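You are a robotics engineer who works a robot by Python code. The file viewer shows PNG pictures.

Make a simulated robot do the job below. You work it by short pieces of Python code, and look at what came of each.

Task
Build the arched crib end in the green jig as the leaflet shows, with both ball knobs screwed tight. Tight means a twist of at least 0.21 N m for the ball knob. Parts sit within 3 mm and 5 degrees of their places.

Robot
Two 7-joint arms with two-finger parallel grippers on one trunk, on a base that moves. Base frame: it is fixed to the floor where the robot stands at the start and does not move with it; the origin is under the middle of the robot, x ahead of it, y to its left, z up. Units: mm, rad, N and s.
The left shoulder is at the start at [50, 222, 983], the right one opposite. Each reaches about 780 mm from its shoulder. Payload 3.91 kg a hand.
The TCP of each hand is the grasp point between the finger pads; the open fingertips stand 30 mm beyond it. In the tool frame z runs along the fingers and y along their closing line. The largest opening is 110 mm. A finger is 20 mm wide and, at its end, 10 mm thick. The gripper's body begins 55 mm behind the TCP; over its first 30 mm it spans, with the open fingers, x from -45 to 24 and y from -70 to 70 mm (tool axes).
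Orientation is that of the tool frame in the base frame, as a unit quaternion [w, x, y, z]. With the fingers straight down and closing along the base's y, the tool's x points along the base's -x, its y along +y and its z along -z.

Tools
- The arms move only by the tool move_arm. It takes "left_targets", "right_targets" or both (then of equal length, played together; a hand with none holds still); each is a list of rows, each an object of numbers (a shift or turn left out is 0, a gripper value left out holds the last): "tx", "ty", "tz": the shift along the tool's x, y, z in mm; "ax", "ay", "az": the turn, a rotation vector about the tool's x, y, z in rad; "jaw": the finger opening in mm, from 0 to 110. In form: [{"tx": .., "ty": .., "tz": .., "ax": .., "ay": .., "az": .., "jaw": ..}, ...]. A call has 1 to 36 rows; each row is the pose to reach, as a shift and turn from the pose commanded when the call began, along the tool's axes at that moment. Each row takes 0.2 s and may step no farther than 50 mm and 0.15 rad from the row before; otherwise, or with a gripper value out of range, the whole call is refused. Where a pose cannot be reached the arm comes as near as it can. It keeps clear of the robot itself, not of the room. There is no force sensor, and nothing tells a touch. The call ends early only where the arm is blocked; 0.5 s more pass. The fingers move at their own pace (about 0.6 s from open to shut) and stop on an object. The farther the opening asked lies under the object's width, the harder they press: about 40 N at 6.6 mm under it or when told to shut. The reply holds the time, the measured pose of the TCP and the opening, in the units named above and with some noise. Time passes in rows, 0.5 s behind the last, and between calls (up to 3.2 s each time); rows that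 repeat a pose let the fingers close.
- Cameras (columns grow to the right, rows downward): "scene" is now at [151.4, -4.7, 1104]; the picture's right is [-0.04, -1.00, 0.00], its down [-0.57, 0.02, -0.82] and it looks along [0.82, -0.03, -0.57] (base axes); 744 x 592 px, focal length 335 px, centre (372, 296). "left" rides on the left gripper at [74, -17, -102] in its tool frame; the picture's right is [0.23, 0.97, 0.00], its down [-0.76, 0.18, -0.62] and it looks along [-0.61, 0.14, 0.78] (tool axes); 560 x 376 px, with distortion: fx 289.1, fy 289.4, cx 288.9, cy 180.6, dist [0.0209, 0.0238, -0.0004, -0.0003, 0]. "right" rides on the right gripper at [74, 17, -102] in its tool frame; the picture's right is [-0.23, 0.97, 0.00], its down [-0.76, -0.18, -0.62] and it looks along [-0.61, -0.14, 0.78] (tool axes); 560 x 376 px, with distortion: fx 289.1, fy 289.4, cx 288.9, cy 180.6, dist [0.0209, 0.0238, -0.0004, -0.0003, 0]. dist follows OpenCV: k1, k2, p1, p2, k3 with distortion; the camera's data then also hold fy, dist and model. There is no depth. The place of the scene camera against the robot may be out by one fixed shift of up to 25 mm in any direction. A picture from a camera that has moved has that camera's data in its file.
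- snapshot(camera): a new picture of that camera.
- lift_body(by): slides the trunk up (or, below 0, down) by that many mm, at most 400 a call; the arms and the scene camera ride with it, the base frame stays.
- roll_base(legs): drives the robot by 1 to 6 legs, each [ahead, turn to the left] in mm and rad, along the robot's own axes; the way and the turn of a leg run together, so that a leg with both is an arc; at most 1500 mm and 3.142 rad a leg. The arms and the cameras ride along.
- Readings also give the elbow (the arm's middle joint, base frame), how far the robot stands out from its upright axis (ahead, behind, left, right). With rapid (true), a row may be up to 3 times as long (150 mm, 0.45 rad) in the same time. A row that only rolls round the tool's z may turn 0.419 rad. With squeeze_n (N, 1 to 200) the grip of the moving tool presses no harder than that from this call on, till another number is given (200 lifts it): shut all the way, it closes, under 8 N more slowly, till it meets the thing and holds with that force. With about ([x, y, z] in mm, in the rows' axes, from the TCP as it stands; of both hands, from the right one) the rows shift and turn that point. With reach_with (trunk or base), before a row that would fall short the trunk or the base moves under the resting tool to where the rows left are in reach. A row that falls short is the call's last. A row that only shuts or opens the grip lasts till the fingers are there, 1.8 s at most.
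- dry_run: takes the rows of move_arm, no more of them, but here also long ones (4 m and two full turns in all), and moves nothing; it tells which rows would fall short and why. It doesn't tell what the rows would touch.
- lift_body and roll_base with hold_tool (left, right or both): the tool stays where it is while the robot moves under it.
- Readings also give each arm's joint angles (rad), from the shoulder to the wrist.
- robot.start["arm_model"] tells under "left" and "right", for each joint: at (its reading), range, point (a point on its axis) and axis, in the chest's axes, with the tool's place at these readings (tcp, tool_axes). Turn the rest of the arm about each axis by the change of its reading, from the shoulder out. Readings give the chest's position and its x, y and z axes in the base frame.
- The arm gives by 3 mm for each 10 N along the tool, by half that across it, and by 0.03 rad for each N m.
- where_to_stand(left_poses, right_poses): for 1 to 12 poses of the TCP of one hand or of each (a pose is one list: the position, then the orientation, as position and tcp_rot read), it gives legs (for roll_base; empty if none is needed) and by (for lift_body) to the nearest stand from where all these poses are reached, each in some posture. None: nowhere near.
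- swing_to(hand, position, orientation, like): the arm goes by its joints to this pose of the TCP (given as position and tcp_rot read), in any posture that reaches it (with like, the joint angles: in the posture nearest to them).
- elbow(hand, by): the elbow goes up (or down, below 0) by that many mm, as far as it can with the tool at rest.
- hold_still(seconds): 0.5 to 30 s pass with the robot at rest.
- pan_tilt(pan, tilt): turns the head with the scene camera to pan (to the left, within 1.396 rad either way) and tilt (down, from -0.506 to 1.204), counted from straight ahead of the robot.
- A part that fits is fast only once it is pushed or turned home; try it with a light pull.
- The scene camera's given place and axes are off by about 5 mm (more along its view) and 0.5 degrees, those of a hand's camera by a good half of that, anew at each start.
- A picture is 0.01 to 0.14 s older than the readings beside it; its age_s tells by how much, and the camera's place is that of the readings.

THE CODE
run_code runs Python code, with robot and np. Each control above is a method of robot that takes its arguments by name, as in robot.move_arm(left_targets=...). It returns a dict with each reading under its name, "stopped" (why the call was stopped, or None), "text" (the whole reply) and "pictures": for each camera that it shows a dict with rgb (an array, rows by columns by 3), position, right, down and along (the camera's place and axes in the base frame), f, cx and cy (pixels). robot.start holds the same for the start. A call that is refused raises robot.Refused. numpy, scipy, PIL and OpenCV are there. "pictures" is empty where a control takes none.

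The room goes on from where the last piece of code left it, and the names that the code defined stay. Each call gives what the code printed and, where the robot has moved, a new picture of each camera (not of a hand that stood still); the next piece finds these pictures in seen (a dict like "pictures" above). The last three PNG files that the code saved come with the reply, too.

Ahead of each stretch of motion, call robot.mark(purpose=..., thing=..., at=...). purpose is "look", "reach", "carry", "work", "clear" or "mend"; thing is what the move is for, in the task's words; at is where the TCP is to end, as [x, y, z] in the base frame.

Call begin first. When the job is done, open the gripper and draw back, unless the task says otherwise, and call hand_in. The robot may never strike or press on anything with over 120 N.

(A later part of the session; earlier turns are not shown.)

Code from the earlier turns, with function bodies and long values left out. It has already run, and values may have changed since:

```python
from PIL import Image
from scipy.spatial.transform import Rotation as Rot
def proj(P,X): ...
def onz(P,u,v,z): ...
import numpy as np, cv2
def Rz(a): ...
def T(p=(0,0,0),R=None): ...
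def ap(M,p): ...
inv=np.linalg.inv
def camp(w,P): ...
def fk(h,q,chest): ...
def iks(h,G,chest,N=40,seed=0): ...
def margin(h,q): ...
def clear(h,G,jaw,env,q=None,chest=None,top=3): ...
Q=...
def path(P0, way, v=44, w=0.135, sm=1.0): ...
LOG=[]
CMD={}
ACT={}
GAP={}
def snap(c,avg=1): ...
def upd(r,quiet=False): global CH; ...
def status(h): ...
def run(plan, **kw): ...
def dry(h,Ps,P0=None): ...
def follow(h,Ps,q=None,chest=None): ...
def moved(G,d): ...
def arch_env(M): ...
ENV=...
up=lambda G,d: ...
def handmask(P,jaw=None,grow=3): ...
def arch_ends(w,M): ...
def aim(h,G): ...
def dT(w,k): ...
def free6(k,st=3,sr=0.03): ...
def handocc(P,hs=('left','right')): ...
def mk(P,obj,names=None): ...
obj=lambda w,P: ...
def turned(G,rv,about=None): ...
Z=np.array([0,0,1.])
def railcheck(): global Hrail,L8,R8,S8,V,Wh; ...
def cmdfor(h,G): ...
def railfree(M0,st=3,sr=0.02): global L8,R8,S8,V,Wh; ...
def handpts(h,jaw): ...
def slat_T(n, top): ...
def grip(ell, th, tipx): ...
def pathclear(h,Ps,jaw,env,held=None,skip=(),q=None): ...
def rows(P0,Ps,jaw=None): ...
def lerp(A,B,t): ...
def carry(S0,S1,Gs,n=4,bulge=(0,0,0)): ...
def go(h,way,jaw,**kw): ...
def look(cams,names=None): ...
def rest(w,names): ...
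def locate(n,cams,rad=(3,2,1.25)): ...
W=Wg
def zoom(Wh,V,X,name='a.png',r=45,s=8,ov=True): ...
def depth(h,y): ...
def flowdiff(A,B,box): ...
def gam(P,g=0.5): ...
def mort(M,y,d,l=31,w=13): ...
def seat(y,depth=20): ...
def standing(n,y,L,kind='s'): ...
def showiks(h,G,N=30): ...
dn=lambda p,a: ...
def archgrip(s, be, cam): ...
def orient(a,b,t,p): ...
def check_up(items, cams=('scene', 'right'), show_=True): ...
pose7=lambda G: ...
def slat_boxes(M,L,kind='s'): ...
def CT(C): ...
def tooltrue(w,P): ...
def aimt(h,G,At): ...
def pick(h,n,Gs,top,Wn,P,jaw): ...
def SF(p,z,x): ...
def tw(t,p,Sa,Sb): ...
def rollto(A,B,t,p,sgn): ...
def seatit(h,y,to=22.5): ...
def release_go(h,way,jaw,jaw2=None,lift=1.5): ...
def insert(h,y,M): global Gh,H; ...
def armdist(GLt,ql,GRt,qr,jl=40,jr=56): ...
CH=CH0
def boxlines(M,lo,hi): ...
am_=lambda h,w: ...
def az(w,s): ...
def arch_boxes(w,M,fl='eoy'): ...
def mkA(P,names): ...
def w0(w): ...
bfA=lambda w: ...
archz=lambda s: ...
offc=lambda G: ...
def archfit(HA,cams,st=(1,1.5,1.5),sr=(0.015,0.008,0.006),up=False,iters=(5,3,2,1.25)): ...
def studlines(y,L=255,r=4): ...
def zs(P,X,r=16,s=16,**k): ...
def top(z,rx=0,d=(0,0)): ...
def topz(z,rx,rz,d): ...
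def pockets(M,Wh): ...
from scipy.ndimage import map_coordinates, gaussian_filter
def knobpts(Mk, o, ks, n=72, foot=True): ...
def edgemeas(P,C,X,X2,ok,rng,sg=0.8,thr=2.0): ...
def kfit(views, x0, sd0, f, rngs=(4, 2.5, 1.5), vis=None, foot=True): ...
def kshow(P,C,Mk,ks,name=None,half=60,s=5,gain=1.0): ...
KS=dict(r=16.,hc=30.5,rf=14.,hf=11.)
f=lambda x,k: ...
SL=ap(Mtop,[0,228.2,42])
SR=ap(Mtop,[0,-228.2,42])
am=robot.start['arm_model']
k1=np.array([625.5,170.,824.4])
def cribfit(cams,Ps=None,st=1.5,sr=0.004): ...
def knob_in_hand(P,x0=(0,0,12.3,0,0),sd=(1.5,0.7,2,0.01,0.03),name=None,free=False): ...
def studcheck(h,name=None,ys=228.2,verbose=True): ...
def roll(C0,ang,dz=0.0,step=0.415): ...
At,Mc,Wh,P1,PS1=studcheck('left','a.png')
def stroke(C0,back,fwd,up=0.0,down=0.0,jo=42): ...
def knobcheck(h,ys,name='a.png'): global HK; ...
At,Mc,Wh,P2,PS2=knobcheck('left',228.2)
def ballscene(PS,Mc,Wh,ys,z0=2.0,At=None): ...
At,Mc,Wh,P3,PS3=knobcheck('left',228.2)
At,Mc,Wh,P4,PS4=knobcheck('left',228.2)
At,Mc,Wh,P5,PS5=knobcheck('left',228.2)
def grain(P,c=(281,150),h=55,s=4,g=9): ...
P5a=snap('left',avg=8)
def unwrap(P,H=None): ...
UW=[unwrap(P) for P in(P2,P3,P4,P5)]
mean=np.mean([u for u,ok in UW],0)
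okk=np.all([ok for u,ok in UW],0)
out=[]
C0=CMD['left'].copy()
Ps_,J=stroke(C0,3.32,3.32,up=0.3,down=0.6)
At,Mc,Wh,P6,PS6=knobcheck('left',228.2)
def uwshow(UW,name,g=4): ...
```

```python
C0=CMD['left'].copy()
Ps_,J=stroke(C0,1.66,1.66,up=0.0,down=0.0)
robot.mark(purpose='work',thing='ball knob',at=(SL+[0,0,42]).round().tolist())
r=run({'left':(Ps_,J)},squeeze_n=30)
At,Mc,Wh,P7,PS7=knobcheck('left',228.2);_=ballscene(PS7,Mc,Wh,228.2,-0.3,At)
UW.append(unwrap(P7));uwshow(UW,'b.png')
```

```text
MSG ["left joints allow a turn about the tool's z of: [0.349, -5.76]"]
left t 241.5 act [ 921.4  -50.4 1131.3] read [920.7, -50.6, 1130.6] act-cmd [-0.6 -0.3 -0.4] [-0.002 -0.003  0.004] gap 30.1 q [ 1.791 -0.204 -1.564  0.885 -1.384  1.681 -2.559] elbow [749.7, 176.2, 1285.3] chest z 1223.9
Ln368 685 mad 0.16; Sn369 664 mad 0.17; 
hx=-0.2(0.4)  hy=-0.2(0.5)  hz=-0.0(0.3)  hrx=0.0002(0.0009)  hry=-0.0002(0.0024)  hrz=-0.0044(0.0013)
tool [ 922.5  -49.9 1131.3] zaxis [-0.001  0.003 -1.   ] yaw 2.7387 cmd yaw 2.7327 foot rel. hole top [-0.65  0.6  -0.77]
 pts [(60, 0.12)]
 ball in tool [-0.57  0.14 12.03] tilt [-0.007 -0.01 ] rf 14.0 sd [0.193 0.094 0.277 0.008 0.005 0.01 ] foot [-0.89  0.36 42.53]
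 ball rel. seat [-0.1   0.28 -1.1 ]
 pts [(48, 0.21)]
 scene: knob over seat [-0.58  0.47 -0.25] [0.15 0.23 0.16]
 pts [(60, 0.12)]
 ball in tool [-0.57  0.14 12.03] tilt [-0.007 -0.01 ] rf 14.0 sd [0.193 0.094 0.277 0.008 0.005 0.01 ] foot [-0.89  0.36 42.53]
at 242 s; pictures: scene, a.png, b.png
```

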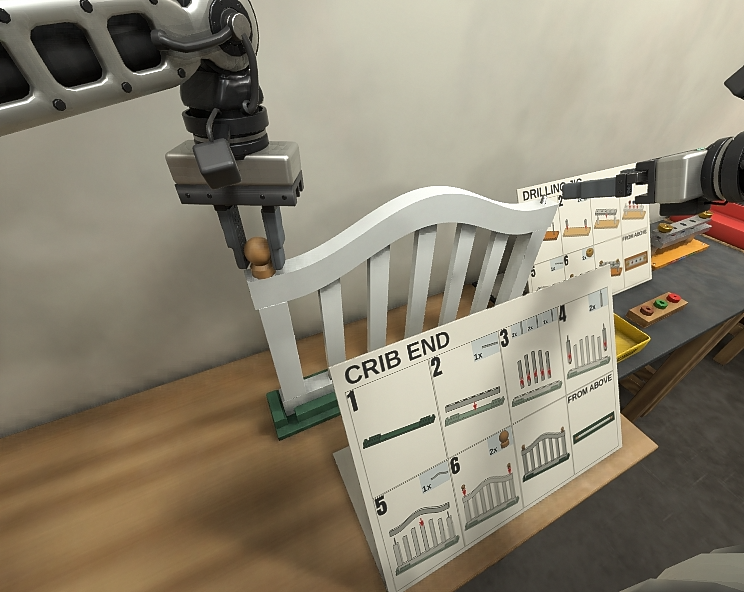

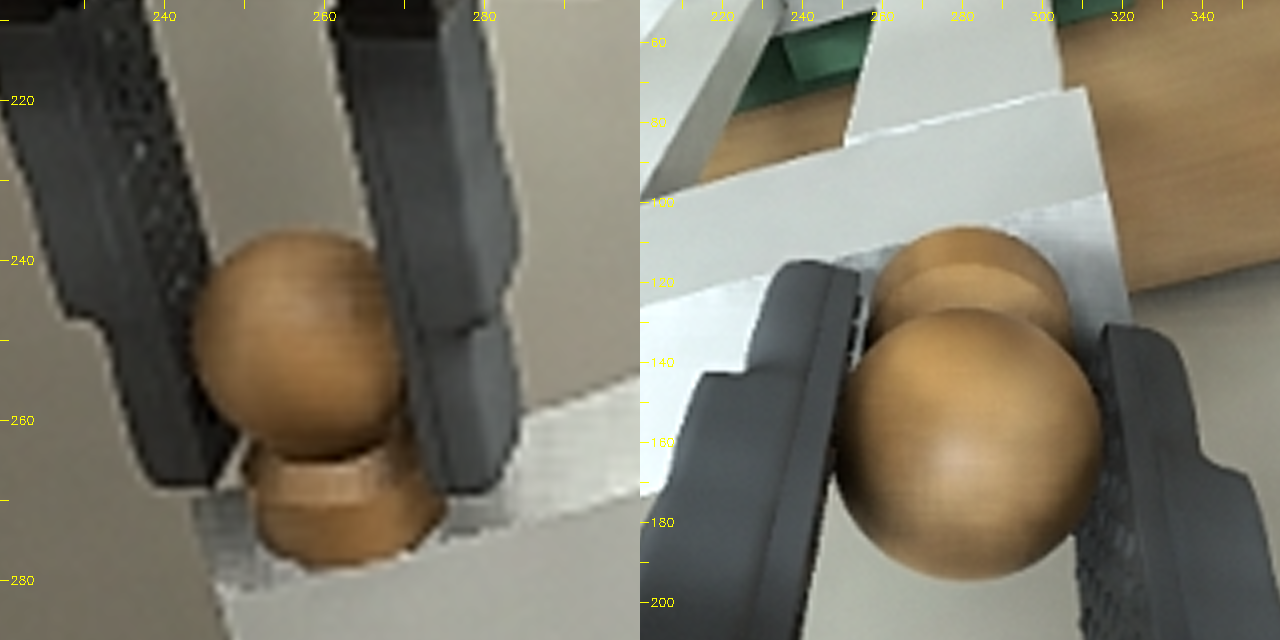

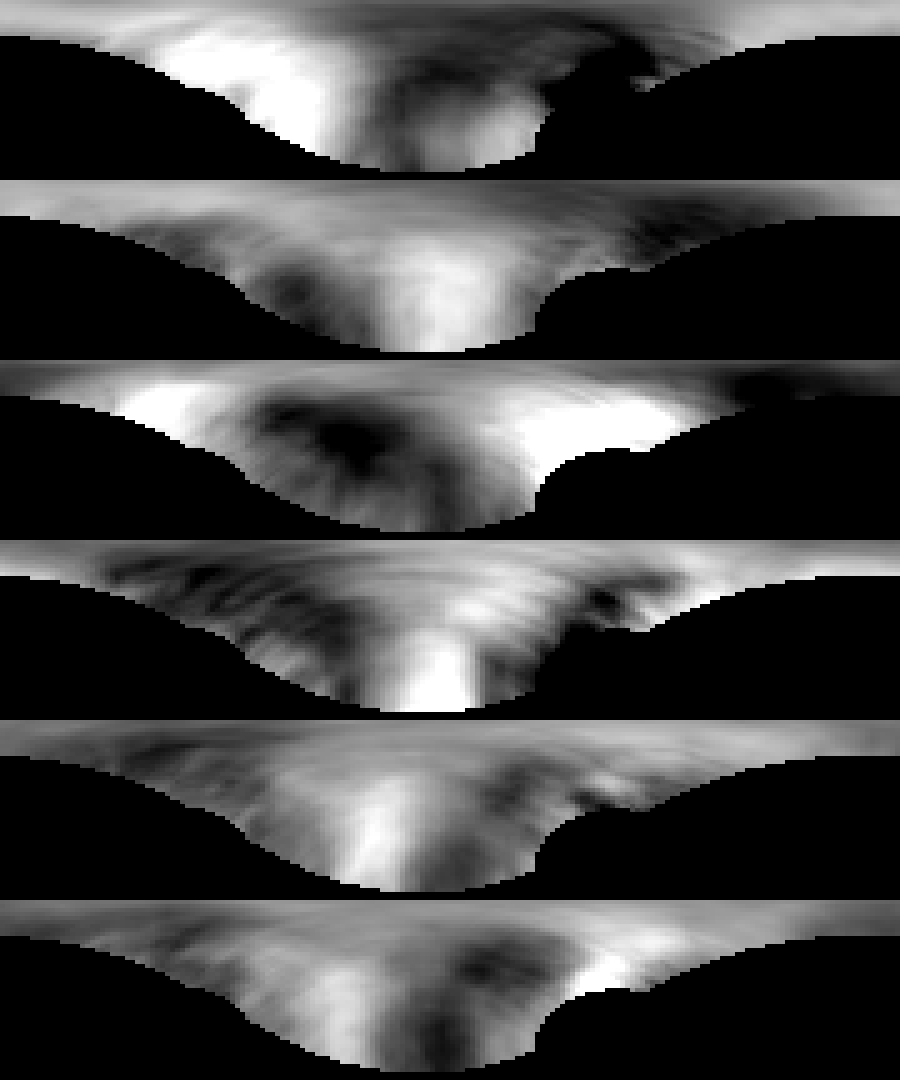

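```python
yaw7=2.7387
CH0=CH.copy()
ENV.pop('k2',None)
ENV['knobL']=[(T(SL),[-16,-16,0],[16,16,47],'o')]
for dth in (0.3,0.45,0.6):
    CHt=T(CH0[:3,3],Rz(dth)@CH0[:3,:3])
    print('turn',dth)
    for nm,G in(('k1',dn(k1+[0,0,12],0.5)),('SR',dn(SR+[0,0,45],0.0))):
        S=iks('right',G,CHt,50,1);S=[q for q in S if q[0]>0]
        S=sorted(S,key=lambda q:fk('right',q,CHt)[1][3][2]);last=-1e9
        for q in S:
            e=fk('right',q,CHt)[1][3]
            if e[2]-last<35: continue
            last=e[2]
            c=[a for a in clear('right',G,50,{k:ENV[k] for k in('leaf',)},q,CHt,1)]
            print('  ',nm,q,round(margin('right',q),2),e.round(),c)
```

```text
turn 0.3
   k1 [ 0.345 -0.074 -1.183  1.724  0.309 -1.91  -1.954] 0.1 [ 652. -107.  948.] [(2.7, 'arm', 'leaf')]
   k1 [ 0.671  0.007 -1.474  1.723 -2.462  1.745  1.502] 0.26 [734. -95. 992.] [(-46.7, 'arm', 'leaf')]
   k1 [ 0.877  0.008 -1.66   1.724  0.872 -1.596 -1.487] 0.41 [ 772.  -79. 1032.] [(-45.4, 'arm', 'leaf')]
   k1 [ 1.151 -0.051 -1.905  1.723 -2.044  1.355  1.814] 0.35 [ 802.  -48. 1097.] [(4.1, 'arm', 'leaf')]
   k1 [ 1.415 -0.179 -2.136  1.724  1.309 -1.074 -1.212] 0.22 [ 803.   -8. 1168.] [(75.8, 'arm', 'leaf')]
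   k1 [ 1.677 -0.381 -2.354  1.724 -1.591  0.744  1.989] 0.02 [ 768.   36. 1239.] [(141.8, 'arm', 'leaf')]
   SR [ 1.49   0.59   1.13   1.174 -1.304 -1.987  1.864] 0.02 [ 860. -257. 1213.] [(103.1, 'arm', 'leaf')]
   SR [ 1.697  0.526  1.308  1.175 -1.596 -1.796  1.84 ] 0.21 [ 862. -240. 1260.] [(125.4, 'fing', 'leaf')]
   SR [ 1.887  0.496  1.476  1.174  1.292  1.623 -1.275] 0.38 [ 853. -236. 1304.] [(125.4, 'fing', 'leaf')]
   SR [ 0.195  2.015 -0.536  1.174  2.097 -1.47   2.97 ] 0.03 [ 675. -439. 1344.] [(125.4, 'fing', 'leaf')]
   SR [ 2.505  0.593  2.016  1.174  0.375  1.21  -0.902] 0.46 [ 779. -293. 1409.] [(125.4, 'fing', 'leaf')]
turn 0.45
   k1 [ 0.461  0.084 -1.252  1.826 -2.657  1.865  1.432] 0.14 [716. -96. 960.] [(-47.6, 'arm', 'leaf')]
   k1 [ 1.1    0.098 -1.849  1.826 -2.113  1.406  1.907] 0.5 [ 824.  -32. 1084.] [(5.1, 'arm', 'leaf')]
   k1 [ 1.349 -0.005 -2.078  1.826  1.199 -1.158 -1.107] 0.4 [ 829.    6. 1149.] [(66.5, 'arm', 'leaf')]
   k1 [ 1.789 -0.378 -2.465  1.826 -1.59   0.581  2.182] 0.02 [ 758.   82. 1267.] [(159.9, 'arm', 'leaf')]
   SR [ 1.475  0.792  1.162  1.205 -1.32  -1.987  1.778] 0.02 [ 882. -249. 1213.] [(104.2, 'arm', 'leaf')]
   SR [ 1.358  1.915 -1.114  1.204 -1.595  1.835 -0.132] 0.17 [ 682. -449. 1250.] [(125.4, 'fing', 'leaf')]
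   SR [ 0.883  2.022 -0.99   1.204  1.852 -1.62   2.982] 0.02 [ 675. -441. 1305.] [(125.4, 'fing', 'leaf')]
   SR [ 0.619  2.105 -0.981  1.204 -1.067  1.477 -0.219] 0.46 [ 679. -426. 1342.] [(125.4, 'fing', 'leaf')]
   SR [ 0.289  2.223 -1.033  1.204 -0.719  1.302 -0.362] 0.34 [ 697. -393. 1387.] [(125.4, 'fing', 'leaf')]
turn 0.6
   k1 [ 0.363  0.173 -1.139  1.929 -2.716  1.902  1.468] 0.11 [726. -90. 950.] [(-51.4, 'arm', 'leaf')]
   k1 [ 0.735  0.268 -1.497  1.929 -2.383  1.685  1.796] 0.32 [ 806.  -54. 1008.] [(-38.2, 'arm', 'leaf')]
   k1 [ 1.066  0.24  -1.817  1.929 -2.164  1.431  2.01 ] 0.58 [ 845.  -11. 1078.] [(17.4, 'arm', 'leaf')]
   k1 [ 1.274  0.167 -2.017  1.93   1.099 -1.239 -1.015] 0.55 [ 851.   22. 1129.] [(63.2, 'arm', 'leaf')]
   k1 [ 1.715 -0.178 -2.433  1.929 -1.787  0.694  2.36 ] 0.13 [ 794.  101. 1250.] [(145.7, 'arm', 'leaf')]
   SR [ 1.442  1.019  1.197  1.186 -1.309 -1.987  1.721] 0.02 [ 897. -246. 1213.] [(104.3, 'arm', 'leaf')]
   SR [ 1.373  2.133 -1.198  1.185 -1.549  1.799 -0.21 ] 0.21 [ 686. -427. 1259.] [(125.4, 'fing', 'leaf')]
   SR [ 1.137  2.184 -1.215  1.185  1.8   -1.656  2.913] 0.09 [ 681. -421. 1296.] [(125.4, 'fing', 'leaf')]
   SR [ 0.91   2.231 -1.25   1.185  2.014 -1.517  2.864] 0.14 [ 683. -409. 1332.] [(125.4, 'fing', 'leaf')]
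   SR [ 0.65   2.281 -1.31   1.185 -0.857  1.369 -0.374] 0.29 [ 696. -387. 1370.] [(125.4, 'fing', 'leaf')]
   SR [ 2.842  0.79   1.511  1.186  0.367  1.204 -1.036] 0.12 [ 809. -272. 1411.] [(125.4, 'fing', 'leaf')]
at 242 s; pictures: none, as the robot has not moved
```

```python
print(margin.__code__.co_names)
print(str(am['right'])[:900])
for dth in (0.7,0.85):
    CHt=T(CH0[:3,3],Rz(dth)@CH0[:3,:3])
    print('turn',dth)
    for nm,G in(('k1',dn(k1+[0,0,12],0.5)),('SR',dn(SR+[0,0,45],0.0))):
        S=iks('right',G,CHt,70,2);S=[q for q in S if q[0]>0]
        S=sorted(S,key=lambda q:fk('right',q,CHt)[1][3][2]);last=-1e9
        for q in S:
            e=fk('right',q,CHt)[1][3]
            if e[2]-last<25: continue
            last=e[2]
            c=[a for a in clear('right',G,50,{k:ENV[k] for k in('leaf',)},q,CHt,1)]
            print('  ',nm,q,round(margin('right',q),2),e.round(),c)
```

```text
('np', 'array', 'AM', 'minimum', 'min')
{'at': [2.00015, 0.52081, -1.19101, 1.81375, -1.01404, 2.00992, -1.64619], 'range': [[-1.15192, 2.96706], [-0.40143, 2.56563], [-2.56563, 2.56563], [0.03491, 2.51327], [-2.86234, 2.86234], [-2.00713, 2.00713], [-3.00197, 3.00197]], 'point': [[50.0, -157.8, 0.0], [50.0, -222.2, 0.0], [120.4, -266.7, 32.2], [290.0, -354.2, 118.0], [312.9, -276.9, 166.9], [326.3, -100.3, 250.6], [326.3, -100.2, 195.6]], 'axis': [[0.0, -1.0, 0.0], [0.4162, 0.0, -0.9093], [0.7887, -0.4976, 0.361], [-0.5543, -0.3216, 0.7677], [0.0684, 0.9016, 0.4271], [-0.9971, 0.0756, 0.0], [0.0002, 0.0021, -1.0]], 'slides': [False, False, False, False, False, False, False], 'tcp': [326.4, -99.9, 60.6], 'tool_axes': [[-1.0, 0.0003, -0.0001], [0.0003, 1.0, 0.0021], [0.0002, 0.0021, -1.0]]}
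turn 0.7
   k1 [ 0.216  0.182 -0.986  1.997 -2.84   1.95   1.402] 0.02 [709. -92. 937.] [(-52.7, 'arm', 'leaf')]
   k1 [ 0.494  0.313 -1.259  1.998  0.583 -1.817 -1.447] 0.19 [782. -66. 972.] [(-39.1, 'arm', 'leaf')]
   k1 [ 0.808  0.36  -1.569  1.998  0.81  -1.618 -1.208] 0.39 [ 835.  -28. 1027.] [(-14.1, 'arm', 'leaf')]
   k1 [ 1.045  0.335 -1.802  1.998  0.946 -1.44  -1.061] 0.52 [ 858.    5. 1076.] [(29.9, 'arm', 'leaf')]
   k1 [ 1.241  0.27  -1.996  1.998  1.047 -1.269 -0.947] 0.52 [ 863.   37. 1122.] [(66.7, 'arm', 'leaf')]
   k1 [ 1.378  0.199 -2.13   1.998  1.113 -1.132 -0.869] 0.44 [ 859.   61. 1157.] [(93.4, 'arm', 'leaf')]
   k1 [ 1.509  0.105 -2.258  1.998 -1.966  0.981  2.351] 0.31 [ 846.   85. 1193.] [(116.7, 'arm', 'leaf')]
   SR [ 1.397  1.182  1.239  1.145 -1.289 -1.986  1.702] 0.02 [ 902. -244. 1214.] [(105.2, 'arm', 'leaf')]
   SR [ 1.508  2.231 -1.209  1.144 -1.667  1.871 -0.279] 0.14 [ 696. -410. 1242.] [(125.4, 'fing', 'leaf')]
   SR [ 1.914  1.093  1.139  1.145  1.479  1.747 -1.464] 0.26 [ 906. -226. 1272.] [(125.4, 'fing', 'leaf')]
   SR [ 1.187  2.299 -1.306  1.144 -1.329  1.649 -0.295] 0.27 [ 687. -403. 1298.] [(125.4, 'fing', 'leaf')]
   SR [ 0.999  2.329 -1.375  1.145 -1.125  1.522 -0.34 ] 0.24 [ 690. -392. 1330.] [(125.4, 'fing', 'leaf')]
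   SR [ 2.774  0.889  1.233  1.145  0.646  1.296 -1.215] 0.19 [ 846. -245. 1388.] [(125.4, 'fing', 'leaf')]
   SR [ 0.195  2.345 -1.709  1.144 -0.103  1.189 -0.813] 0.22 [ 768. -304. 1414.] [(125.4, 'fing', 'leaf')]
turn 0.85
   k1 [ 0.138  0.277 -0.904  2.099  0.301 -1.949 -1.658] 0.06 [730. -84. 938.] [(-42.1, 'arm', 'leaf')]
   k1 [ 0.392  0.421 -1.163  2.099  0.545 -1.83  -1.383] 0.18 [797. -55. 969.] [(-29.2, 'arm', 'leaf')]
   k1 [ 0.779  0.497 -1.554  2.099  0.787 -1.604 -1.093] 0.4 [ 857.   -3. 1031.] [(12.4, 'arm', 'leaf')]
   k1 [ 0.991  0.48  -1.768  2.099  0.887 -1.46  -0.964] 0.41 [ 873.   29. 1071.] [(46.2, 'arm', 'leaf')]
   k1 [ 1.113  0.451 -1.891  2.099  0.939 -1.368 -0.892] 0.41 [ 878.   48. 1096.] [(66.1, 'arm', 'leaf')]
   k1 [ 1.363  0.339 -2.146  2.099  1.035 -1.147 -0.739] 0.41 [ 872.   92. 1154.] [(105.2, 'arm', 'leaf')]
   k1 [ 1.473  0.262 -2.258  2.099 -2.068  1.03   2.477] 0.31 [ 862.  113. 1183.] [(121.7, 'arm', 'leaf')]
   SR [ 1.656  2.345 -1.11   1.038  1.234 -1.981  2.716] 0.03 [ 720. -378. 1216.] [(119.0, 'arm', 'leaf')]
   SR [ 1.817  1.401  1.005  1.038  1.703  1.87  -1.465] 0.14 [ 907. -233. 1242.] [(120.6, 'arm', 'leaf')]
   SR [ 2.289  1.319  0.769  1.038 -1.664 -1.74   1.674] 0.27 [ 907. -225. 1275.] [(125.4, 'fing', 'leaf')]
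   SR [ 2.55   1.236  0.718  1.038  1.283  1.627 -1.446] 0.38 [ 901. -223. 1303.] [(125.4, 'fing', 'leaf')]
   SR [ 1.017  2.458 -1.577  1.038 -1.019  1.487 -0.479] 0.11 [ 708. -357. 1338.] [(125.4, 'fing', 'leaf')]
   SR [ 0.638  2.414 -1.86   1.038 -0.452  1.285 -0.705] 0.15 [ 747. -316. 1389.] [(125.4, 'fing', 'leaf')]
at 242 s; pictures: none, as the robot has not moved
```

```python
RB=T([CH[0,3],CH[1,3],0],Rz(0.116))
def rb(p,yaw,B=None): return (RB if B is None else B)@dn(p,yaw)
CL=CMD['left'].copy();CR=CMD['right'].copy()
L1=moved(CL,62*Z)
Lrest=rb([370,360,1120],3.75)
PL=path(CL,[(L1,25),orient(L1,Lrest,0.35,[890,70,1190]),Lrest])
Rpre=rb([285,-25,1045],1.55)
PR=path(CR,[orient(CR,Rpre,0.33,ap(RB,[310,-410,1150])),orient(CR,Rpre,0.72,ap(RB,[275,-200,1110])),Rpre])
ql=pathclear('left',PL,48,ENV);qr=pathclear('right',PR,56,ENV)
fl=follow('left',PL);fr=follow('right',PR)
for i in range(0,max(len(PL),len(PR)),2):
    a=min(i,len(PL)-1);b=min(i,len(PR)-1)
    print(i,round(armdist(PL[a],fl[a][0],PR[b],fr[b][0])),fk('right',fr[b][0],CH)[1][3].round(),fr[b][0])
RB2=RB@T([0,0,0],Rz(0.6));CH2=T(CH[:3,3],Rz(0.6)@CH[:3,:3])
Gk1=dn([k1[0],k1[1],836.4],2.27);Rp2=RB2@inv(RB)@Rpre
PD=path(Rp2,[moved(Gk1,90*Z),Gk1])
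f2=follow('right',PD,qr,CH2)
for P,(q,e) in zip(PD,f2): print(P[:3,3].round(),q,fk('right',q,CH2)[1][3].round(),clear('right',P,56,{'leaf':ENV['leaf']},q,CH2,1))
print(dry('left',PL));print(dry('right',PR+[RB@inv(RB2)@P for P in PD]))
```

```text
n 16 ikerr 0.0 margin 0.17 q [ 1.854  1.353 -1.594  1.962 -1.415  1.781 -1.908] 
 [(3.1, 'fing', 'knobL', 0), (17.4, 'fing', 'arch', 0), (28.6, 'fing', 'upp1', 1), (164.8, 'body', 'wall', 8), (166.4, 'arm', 'wall', 8)]
 n 17 ikerr 28.7 margin 0.02 q [ 1.483  0.356 -1.453  2.177 -1.589  1.69   0.266] 
 [(5.8, 'fing', 'leaf', 13), (59.7, 'body', 'leaf', 14), (71.9, 'fing', 'arch', 0), (75.7, 'arm', 'arch', 16), (78.8, 'fing', 'upp2', 0)]
0 295 [ 423. -489. 1134.] [ 2.188  2.158 -1.815  1.978 -1.599  0.857 -0.201]
2 302 [ 413. -487. 1137.] [ 2.145  2.182 -1.74   2.123 -1.554  1.006 -0.278]
4 312 [ 411. -489. 1146.] [ 2.102  2.17  -1.658  2.286 -1.503  1.173 -0.319]
6 332 [ 431. -500. 1163.] [ 2.065  2.078 -1.614  2.451 -1.479  1.293 -0.273]
8 320 [ 493. -517. 1217.] [ 1.77   1.811 -1.385  2.493 -1.409  1.317 -0.189]
10 291 [ 618. -497. 1237.] [ 1.665  1.379 -1.285  2.493 -1.417  1.482  0.034]
12 262 [ 733. -417. 1220.] [ 1.521  0.905 -1.262  2.493 -1.539  1.634  0.294]
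14 229 [ 791. -319. 1207.] [ 1.496  0.525 -1.401  2.326 -1.594  1.677  0.326]
16 200 [ 803. -270. 1201.] [ 1.483  0.356 -1.453  2.177 -1.589  1.69   0.266]
[ 663.  165. 1034.] [ 1.464  0.346 -1.478  2.178 -1.622  1.675  0.275] [ 888.  -14. 1195.] [(95.6, 'arm', 'leaf')]
[ 652.  166. 1005.] [ 1.411  0.318 -1.545  2.172 -1.71   1.636  0.296] [ 882.   -7. 1178.] [(86.1, 'arm', 'leaf')]
[638. 168. 964.] [ 1.338  0.277 -1.638  2.143 -1.83   1.583  0.319] [ 873.    0. 1155.] [(73.3, 'arm', 'leaf')]
[629. 170. 922.] [ 1.264  0.248 -1.726  2.092 -1.943  1.525  0.322] [ 864.    4. 1132.] [(59.3, 'arm', 'leaf')]
[626. 170. 879.] [ 1.193  0.234 -1.805  2.02  -2.045  1.457  0.303] [ 856.    2. 1111.] [(44.1, 'arm', 'leaf')]
[626. 170. 848.] [ 1.142  0.228 -1.855  1.956 -2.108  1.402  0.282] [ 850.   -1. 1097.] [(33.5, 'arm', 'leaf')]
[626. 170. 836.] [ 1.123  0.224 -1.872  1.929 -2.13   1.381  0.273] [ 848.   -2. 1091.] [(29.6, 'arm', 'leaf')]
every row is in reach
right hand would fall short: row 8, 9, 10, 11, 12, 13, 14, 15, 16, 17, 18, 19, 20, 21, 22, 23, 24 (row 8: joint 4 at its end (1 is at the shoulder); short by 5.0 mm and 0.017 rad; another posture of the arm reaches the last pose; with reach_with the robot looks for a place from which the rows are in reach)
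at 242 s; pictures: scene
```

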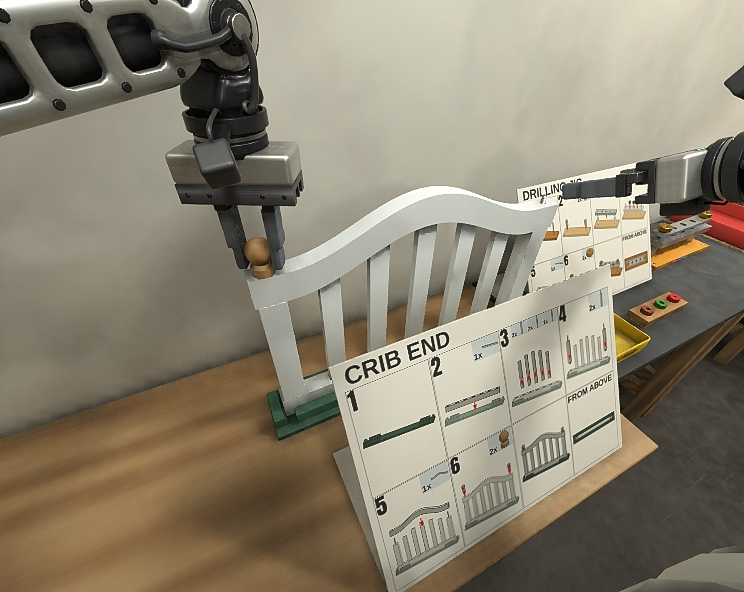

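```python
dth=0.68
Rpre=rb([325,-40,1120],1.5)
PR=path(CR,[orient(CR,Rpre,0.45,ap(RB,[352,-420,1150])),orient(CR,Rpre,0.82,ap(RB,[340,-210,1138])),Rpre])
qr=pathclear('right',PR,56,ENV)
fr=follow('right',PR)
for i in range(0,max(len(PL),len(PR)),3):
    a=min(i,len(PL)-1);b=min(i,len(PR)-1)
    print(i,round(armdist(PL[a],fl[a][0],PR[b],fr[b][0])),fk('right',fr[b][0],CH)[1][3].round(),fr[b][0])
RB2=RB@T([0,0,0],Rz(dth));CH2=T(CH[:3,3],Rz(dth)@CH[:3,:3])
Gk1=dn([k1[0],k1[1],836.4],2.3);Rp2=RB2@inv(RB)@Rpre
PD=path(Rp2,[moved(Gk1,90*Z),Gk1])
HR=dn(SR+[0,0,13+35+42.3],2.3)
PE=path(Gk1,[moved(Gk1,40*Z),dn([720,120,1060],2.3),dn([830,-90,1150],2.3),dn([890,-370,1180],2.3),HR])
f2=follow('right',PD+PE,qr,CH2)
E2={k:ENV[k] for k in('leaf','arch','knobL','wall')}
for P,(q,e) in list(zip(PD+PE,f2))[::2]: print(P[:3,3].round(),round(e),q,fk('right',q,CH2)[1][3].round(),clear('right',P,40,E2,q,CH2,1))
tr=lambda L:[RB@inv(RB2)@P for P in L]
print(dry('right',PR[1::2]+tr(PD[1::2]+PE[::2]+[HR])))
```

```text
n 18 ikerr 0.0 margin 0.19 q [ 1.98   0.426 -1.677  2.039 -1.208  1.466  0.073] 
 [(44.2, 'fing', 'leaf', 14), (54.8, 'fing', 'arch', 7), (73.3, 'fing', 'upp2', 2), (84.1, 'fing', 'knobL', 14), (95.3, 'body', 'knobL', 16)]
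0 295 [ 425. -491. 1135.] [ 2.19   2.147 -1.82   1.964 -1.596  0.854 -0.205]
3 306 [ 437. -499. 1152.] [ 2.141  2.079 -1.748  2.052 -1.519  1.065 -0.354]
6 332 [ 469. -511. 1178.] [ 2.099  1.936 -1.689  2.144 -1.467  1.286 -0.431]
9 334 [ 545. -515. 1221.] [ 2.07   1.642 -1.677  2.301 -1.432  1.435 -0.285]
12 324 [ 668. -464. 1288.] [ 2.046  1.135 -1.69   2.31  -1.332  1.483 -0.076]
15 250 [ 762. -340. 1329.] [ 1.999  0.593 -1.683  2.14  -1.24   1.458  0.073]
[ 687.  199. 1109.] 0 [ 1.965  0.42  -1.693  2.059 -1.232  1.444  0.095] [ 884.  -11. 1329.] [(132.1, 'arm', 'knobL')]
[ 664.  188. 1041.] 0 [ 1.863  0.358 -1.81   2.151 -1.409  1.312  0.237] [ 882.   13. 1302.] [(112.5, 'arm', 'knobL')]
[637. 176. 961.] 0 [ 1.719  0.246 -1.971  2.173 -1.658  1.19   0.411] [ 871.   46. 1260.] [(92.4, 'arm', 'knobL')]
[626. 170. 878.] 0 [ 1.544  0.159 -2.132  2.074 -1.893  1.096  0.497] [ 858.   67. 1205.] [(75.1, 'arm', 'knobL')]
[626. 170. 836.] 0 [ 1.453  0.131 -2.2    1.984 -1.982  1.048  0.498] [ 850.   70. 1177.] [(69.6, 'arm', 'knobL')]
[631. 167. 877.] 0 [ 1.549  0.178 -2.144  2.083 -1.9    1.087  0.489] [ 861.   62. 1206.] [(71.5, 'arm', 'knobL')]
[665. 149. 952.] 0 [ 1.749  0.362 -2.056  2.256 -1.711  1.141  0.38 ] [ 889.   16. 1265.] [(81.7, 'arm', 'knobL')]
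[ 703.  129. 1027.] 0 [ 1.945  0.586 -1.964  2.349 -1.467  1.23   0.18 ] [ 905.  -54. 1311.] [(112.1, 'arm', 'knobL')]
[ 741.   81. 1077.] 0 [ 2.1    0.879 -1.925  2.448 -1.306  1.364 -0.022] [ 910. -147. 1321.] [(125.3, 'arm', 'wall')]
[ 778.    9. 1107.] 6 [ 1.867  1.27  -1.515  2.493 -1.23   1.707 -0.254] [ 899. -245. 1256.] [(57.0, 'arm', 'arch')]
[ 815.  -62. 1138.] 2 [ 1.861  1.626 -1.331  2.493 -1.14   1.894 -0.567] [ 843. -331. 1229.] [(51.3, 'fing', 'leaf')]
[ 841. -141. 1155.] 0 [ 1.683  1.958 -1.085  2.417 -1.133  1.982 -0.963] [ 763. -390. 1222.] [(51.3, 'fing', 'arch')]
[ 859. -224. 1164.] 0 [ 1.586  2.243 -1.035  2.272 -1.203  1.987 -1.399] [ 682. -417. 1231.] [(31.6, 'fing', 'arch')]
[ 877. -308. 1173.] 0 [ 1.531  2.387 -1.054  2.047 -1.304  1.987 -1.78 ] [ 640. -421. 1242.] [(19.4, 'fing', 'arch')]
[ 901. -390. 1180.] 0 [ 1.486  2.394 -1.078  1.744 -1.424  1.985 -2.108] [ 639. -420. 1251.] [(24.5, 'fing', 'arch')]
[ 937. -467. 1180.] 0 [ 1.41   2.281 -1.079  1.337 -1.551  1.954 -2.418] [ 674. -416. 1262.] [(53.5, 'fing', 'arch')]
[ 956. -505. 1180.] 0 [ 1.337  2.192 -1.047  1.077 -1.607  1.926 -2.59 ] [ 702. -409. 1270.] [(59.6, 'fing', 'arch')]
right hand would fall short: row 19, 20, 21, 22 (row 19: joint 4 at its end (1 is at the shoulder); short by 75.0 mm and 0.0 rad; another posture of the arm reaches the last pose; with reach_with the robot looks for a place from which the rows are in reach)
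at 242 s; pictures: scene
```

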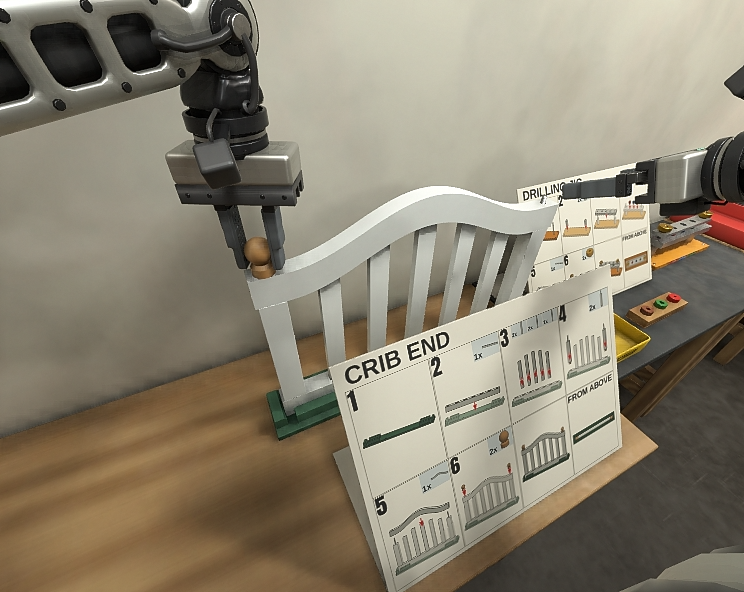

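```python
robot.mark(purpose='clear',thing='ball knob',at=Lrest[:3,3].round().tolist())
r=run({'left':([CL],50)},squeeze_n=200)
At,Mc,Wh,P8,PS8=knobcheck('left',228.2)
print('spring-back',round(yaw7-np.arctan2(At[1,0],At[0,0]),4),'rad ->',round((yaw7-np.arctan2(At[1,0],At[0,0]))/0.03,2),'N m')
```

```text
MSG ["left joints allow a turn about the tool's z of: [0.349, -5.76]"]
left t 242.1 act [ 922.1  -50.2 1131.5] read [920.7, -50.6, 1130.6] act-cmd [ 0.1 -0.1 -0.2] [-0.002 -0.001 -0.003] gap 49.9 q [ 1.791 -0.204 -1.564  0.885 -1.384  1.681 -2.567] elbow [749.7, 176.2, 1285.3] chest z 1223.9
Ln372 670 mad 0.15; Sn373 661 mad 0.17; 
hx=0.0(0.4)  hy=-0.3(0.5)  hz=-0.0(0.3)  hrx=0.0000(0.0009)  hry=-0.0009(0.0025)  hrz=-0.0022(0.0013)
tool [ 922.4  -50.  1131.7] zaxis [-0.001  0.004 -1.   ] yaw 2.7289 cmd yaw 2.7327 foot rel. hole top [-0.46  0.7  -0.35]
 pts [(59, 0.13)]
 ball in tool [-0.26 -0.04 12.16] tilt [-0.015 -0.011] rf 14.0 sd [0.203 0.109 0.288 0.008 0.005 0.01 ] foot [-0.61  0.42 42.65]
 ball rel. seat [-0.25  0.34 -0.81]
spring-back 0.0098 rad -> 0.33 N m
at 242 s; pictures: scene, left, a.png
```

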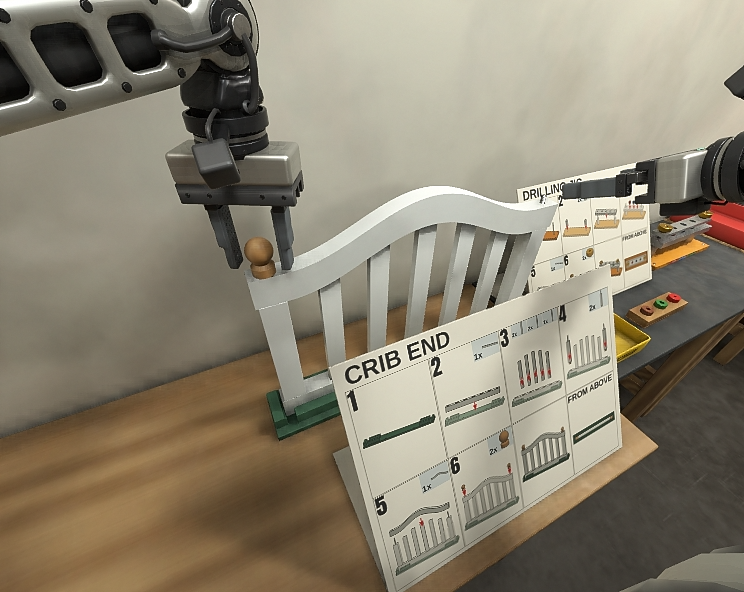

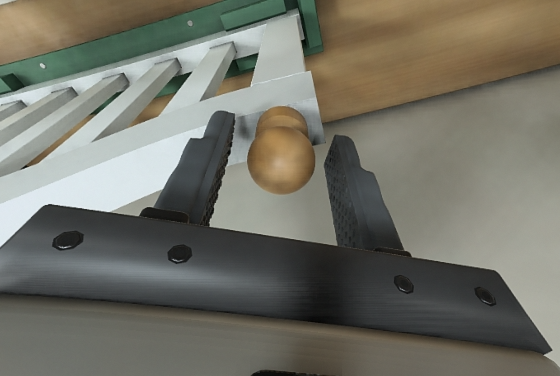

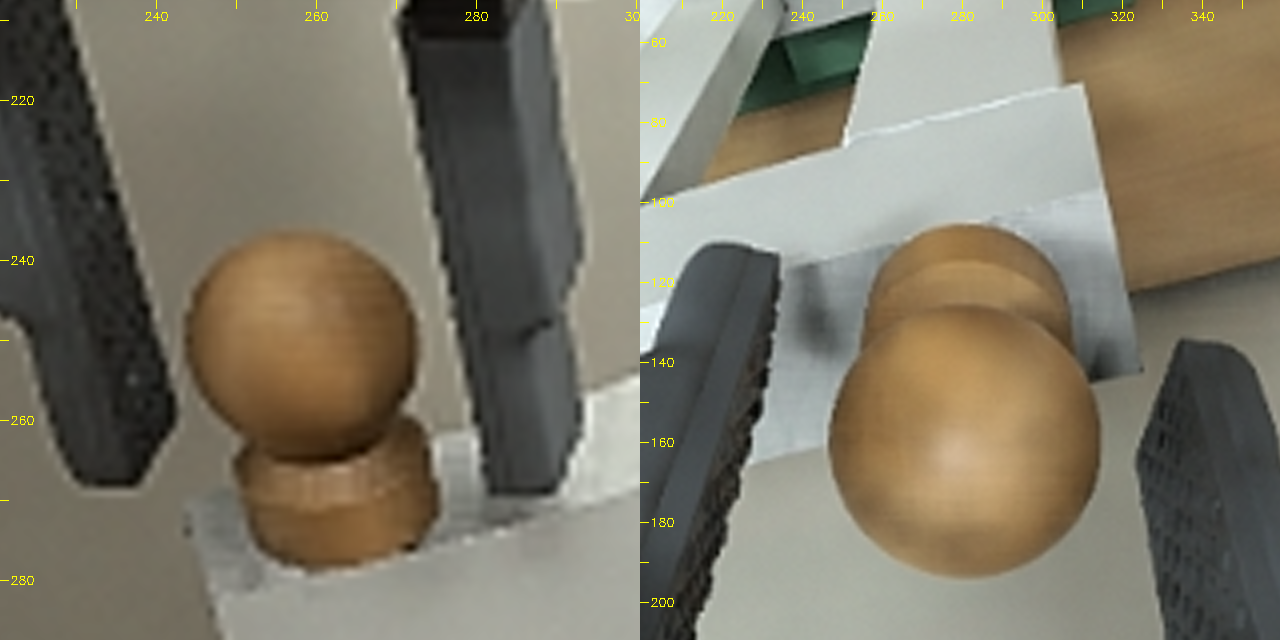

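```python
dth=0.55
Rpre=rb([325,-40,1120],1.6)
PR=path(CMD['right'],[orient(CR,Rpre,0.45,ap(RB,[352,-420,1150])),orient(CR,Rpre,0.82,ap(RB,[340,-210,1138])),Rpre])
robot.mark(purpose='reach',thing='ball knob',at=[625,170,836])
r=run({'left':(PL,50),'right':(PR,56)})
print(r['stopped'],Q['right'],r['right_elbow'],r['stands out'])
```

```text
MSG ["left joints allow a turn about the tool's z of: [1.047, -4.887]", "right joints allow a turn about the tool's z of: [3.665, -2.967]"]
left t 246.2 act [ 761.   396.9 1118.7] read [759.4, 395.5, 1117.5] act-cmd [ 0.2  0.4 -1.3] [-0.001 -0.003 -0.007] gap 49.9 q [ 1.827  1.363 -1.573  1.979 -1.422  1.775 -1.906] elbow [506.3, 517.8, 1247.7] chest z 1225.9
right t 246.2 act [ 759.9   -8.3 1121.4] read [759.5, -6.0, 1122.4] act-cmd [-2.5 -2.3  1.4] [0.003 0.002 0.   ] gap 55.9 q [ 1.977  0.436 -1.672  2.054 -1.21   1.47  -0.024] elbow [778.7, -292.4, 1333.9] chest z 1225.9
Traceback (most recent call last):
  File "code141", line 6, in <module>
    print(r['stopped'],Q['right'],r['right_elbow'],r['stands out'])
          ~^^^^^^^^^^^
TypeError: 'bool' object is not subscriptable
at 246 s; pictures: scene, right, left
```

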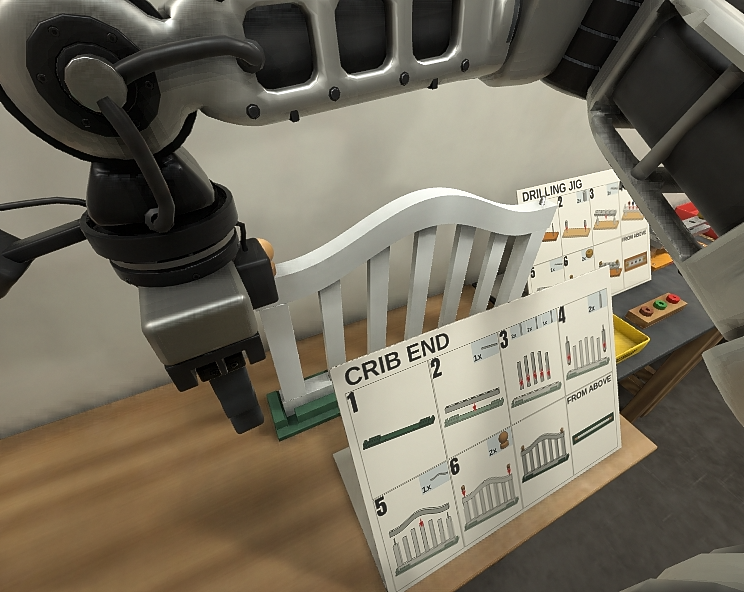

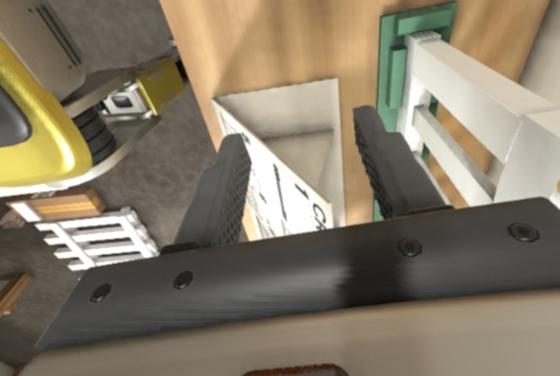

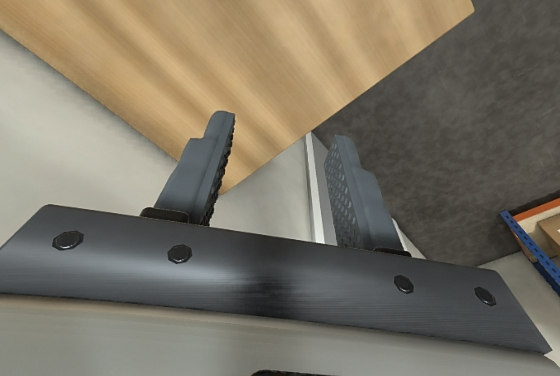

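```python
P=look(['right'])[0];C=camp(W,P)
print([onz(C,u,v,0).round() for u,v in[(155,255),(100,200),(130,212)]])
print(LOG[-1]['r']['stands out'],LOG[-1]['r']['robot x, y, heading'])
assert min(np.hypot(*(onz(C,u,v,0)[:2]-CH[:2,3])) for u,v in[(155,255),(100,200),(130,212)])>550
r=robot.roll_base(legs=[[0,dth]]);upd(r);print(r['stopped'],r['robot x, y, heading'],r['right_elbow'])
```

```text
[array([ -264., -1467.,     0.]), array([-383., -955.,    0.]), array([ -259., -1061.,     0.])]
[419.0, 293.0, 571.0, 387.0] [434.9, -3.9, 0.116]
STOPPED: stopped in leg 1: the robot was blocked (the scanner: something stands in the base's way); the commanded pose is now the measured one
MSG ["stopped in leg 1: the robot was blocked (the scanner: something stands in the base's way); the commanded pose is now the measured one"]
stopped in leg 1: the robot was blocked (the scanner: something stands in the base's way); the commanded pose is now the measured one [436.2, -5.3, 0.447] [851.8, -168.4, 1335.5]
at 252 s; pictures: scene, right, left
```

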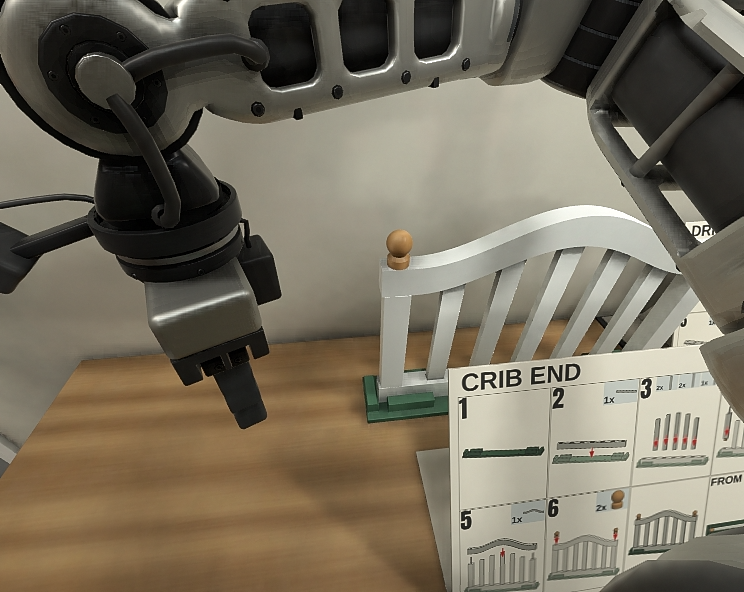

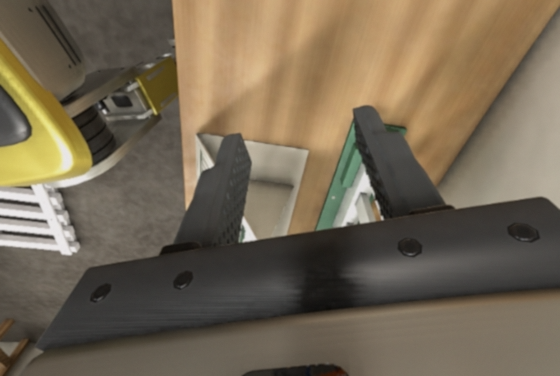

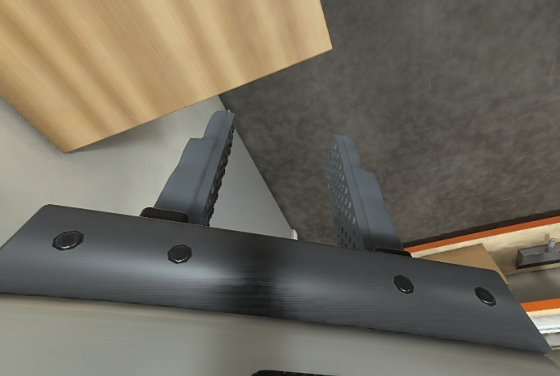

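```python
Ps=look(['scene','right','left'])
for h in('left','right'): CMD[h]=ACT[h].copy()
print(ACT['right'].round(3),CH.round(3),Q['right'])
PSs=Ps[0]
Mc,Wh,V=cribfit(None,[Ps[0],Ps[1]])
for P in Ps[:2]: print(P['cam'],(camp(Wh,P)['position']-camp(W,P)['position']).round(1),Rot.from_matrix(CT(camp(Wh,P))[:3,:3]@CT(camp(W,P))[:3,:3].T).as_rotvec().round(4))
CR=CMD['right'].copy()
for yw in(2.2,1.9):
    Gk1=dn([k1[0],k1[1],836.4],yw)
    PD=path(CR,[moved(Gk1,130*Z+[15,-10,0]),moved(Gk1,60*Z),Gk1])
    f2=follow('right',PD)
    for P,(q,e) in zip(PD,f2): print(P[:3,3].round(),round(e),q,fk('right',q,CH)[1][3].round(),clear('right',P,56,E2,q,CH,1))
    print(dry('right',PD))
```

```text
[[  -0.458    0.889   -0.003  742.597]
 [   0.889    0.458    0.     100.167]
 [   0.001   -0.003   -1.    1121.443]
 [   0.       0.       0.       1.   ]] [[   0.902   -0.432    0.     436.2  ]
 [   0.432    0.902    0.      -5.3  ]
 [   0.       0.       1.    1225.4  ]
 [   0.       0.       0.       1.   ]] [ 1.977  0.436 -1.672  2.053 -1.208  1.471 -0.024]
Sn379 743 mad 0.18; Rn380 60 mad 0.37; 
hx=0.1(0.7)  hy=-0.0(0.6)  hz=0.0(0.3)  hrx=0.0002(0.0010)  hry=-0.0014(0.0050)  hrz=-0.0010(0.0026)
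scene [-0.1  0.1  0.5] [-0. -0.  0.]
right [0.7 0.3 0.9] [-0.002 -0.002  0.003]
[ 737.  104. 1113.] 0 [ 1.963  0.398 -1.68   2.051 -1.225  1.447  0.003] [ 855. -159. 1331.] [(157.7, 'arm', 'knobL')]
[ 722.  112. 1090.] 0 [ 1.929  0.34  -1.711  2.066 -1.277  1.399  0.046] [ 856. -140. 1323.] [(147.0, 'arm', 'knobL')]
[ 700.  125. 1057.] 0 [ 1.877  0.248 -1.759  2.07  -1.356  1.335  0.105] [ 854. -112. 1310.] [(131.7, 'arm', 'knobL')]
[ 679.  138. 1024.] 0 [ 1.821  0.149 -1.811  2.053 -1.438  1.28   0.159] [ 849.  -82. 1294.] [(113.4, 'arm', 'knobL')]
[657. 150. 991.] 0 [ 1.76   0.047 -1.867  2.015 -1.517  1.232  0.204] [ 840.  -52. 1276.] [(98.9, 'arm', 'knobL')]
[641. 160. 955.] 0 [ 1.691 -0.041 -1.933  1.962 -1.598  1.186  0.239] [ 830.  -29. 1254.] [(84.7, 'arm', 'knobL')]
[631. 167. 916.] 0 [ 1.613 -0.107 -2.011  1.896 -1.678  1.137  0.264] [ 821.  -12. 1229.] [(72.7, 'arm', 'knobL')]
[626. 169. 876.] 0 [ 1.53  -0.151 -2.092  1.82  -1.754  1.085  0.275] [ 813.   -2. 1203.] [(64.0, 'arm', 'knobL')]
[626. 170. 847.] 0 [ 1.469 -0.173 -2.147  1.761 -1.801  1.048  0.273] [ 807.    1. 1185.] [(60.6, 'arm', 'knobL')]
[626. 170. 836.] 0 [ 1.445 -0.18  -2.167  1.736 -1.818  1.034  0.27 ] [ 805.    2. 1178.] [(60.1, 'arm', 'knobL')]
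every row is in reach
[ 737.  104. 1113.] 0 [ 1.965  0.398 -1.682  2.051 -1.224  1.446  0.019] [ 855. -159. 1332.] [(158.0, 'arm', 'knobL')]
[ 722.  112. 1090.] 0 [ 1.935  0.339 -1.716  2.066 -1.273  1.393  0.105] [ 855. -140. 1325.] [(148.3, 'arm', 'knobL')]
[ 700.  125. 1057.] 0 [ 1.889  0.246 -1.769  2.07  -1.349  1.323  0.226] [ 853. -111. 1313.] [(134.9, 'arm', 'knobL')]
[ 679.  138. 1024.] 0 [ 1.837  0.145 -1.824  2.053 -1.427  1.262  0.344] [ 847.  -81. 1299.] [(118.0, 'arm', 'knobL')]
[657. 150. 991.] 0 [ 1.78   0.041 -1.881  2.015 -1.504  1.211  0.452] [ 838.  -51. 1281.] [(104.5, 'arm', 'knobL')]
[641. 160. 955.] 0 [ 1.711 -0.049 -1.947  1.962 -1.584  1.164  0.528] [ 829.  -27. 1259.] [(90.4, 'arm', 'knobL')]
[631. 167. 916.] 0 [ 1.632 -0.116 -2.025  1.896 -1.664  1.115  0.566] [ 819.  -10. 1235.] [(78.1, 'arm', 'knobL')]
[626. 169. 876.] 0 [ 1.548 -0.162 -2.106  1.82  -1.739  1.064  0.579] [ 811.    0. 1209.] [(68.8, 'arm', 'knobL')]
[626. 170. 847.] 0 [ 1.486 -0.185 -2.162  1.761 -1.787  1.027  0.578] [ 806.    4. 1190.] [(64.9, 'arm', 'knobL')]
[626. 170. 836.] 0 [ 1.462 -0.192 -2.182  1.736 -1.804  1.014  0.576] [ 804.    5. 1183.] [(64.1, 'arm', 'knobL')]
every row is in reach
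at 252 s; pictures: scene
```

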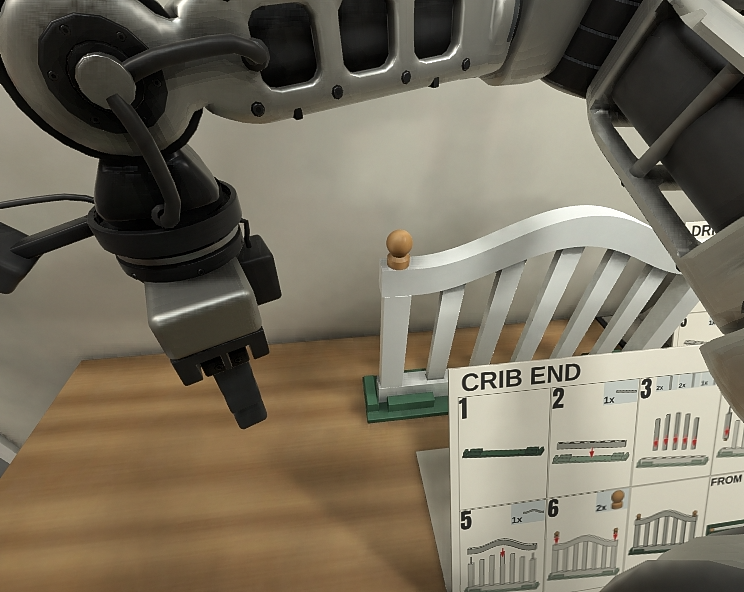

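```python
ywk=2.1
Gk1=dn([k1[0],k1[1],836.4],ywk)
PD=path(CR,[moved(Gk1,130*Z+[15,-10,0]),(moved(Gk1,60*Z),25)])
robot.mark(purpose='reach',thing='ball knob',at=[625,170,836])
r=run({'right':(PD,56)})
PK=look(['right'])[0];C=camp(W,PK)
x,sd=kfit([(PK,C,0)],[k1[0],k1[1],793.9],[6,6,1.0],lambda x,k:(T(x[:3]),KS),rngs=(10,6,2.5,1.5));print(x.round(1),sd.round(2))
kshow(PK,C,T(x[:3]),KS,'a.png',half=70,s=6)
print(clear('right',ACT['right'],56,E2,Q['right'],CH,3))
```

```text
MSG ["right joints allow a turn about the tool's z of: [3.142, -3.316]"]
right t 254.8 act [628.3 168.9 895.1] read [627.3, 169.0, 896.5] act-cmd [ 2.8 -1.1 -1.3] [ 0.003 -0.003 -0.001] gap 55.9 q [ 1.564 -0.119 -2.047  1.871 -1.731  1.122  0.374] elbow [820.9, -8.2, 1215.8] chest z 1225.2
 pts [(103, 0.37)]
[625.3 168.7 790.5] [0.09 0.16 0.42]
[(64.2, 'arm', 'knobL'), (98.5, 'arm', 'arch'), (109.2, 'arm', 'leaf')]
at 255 s; pictures: scene, right, a.png
```

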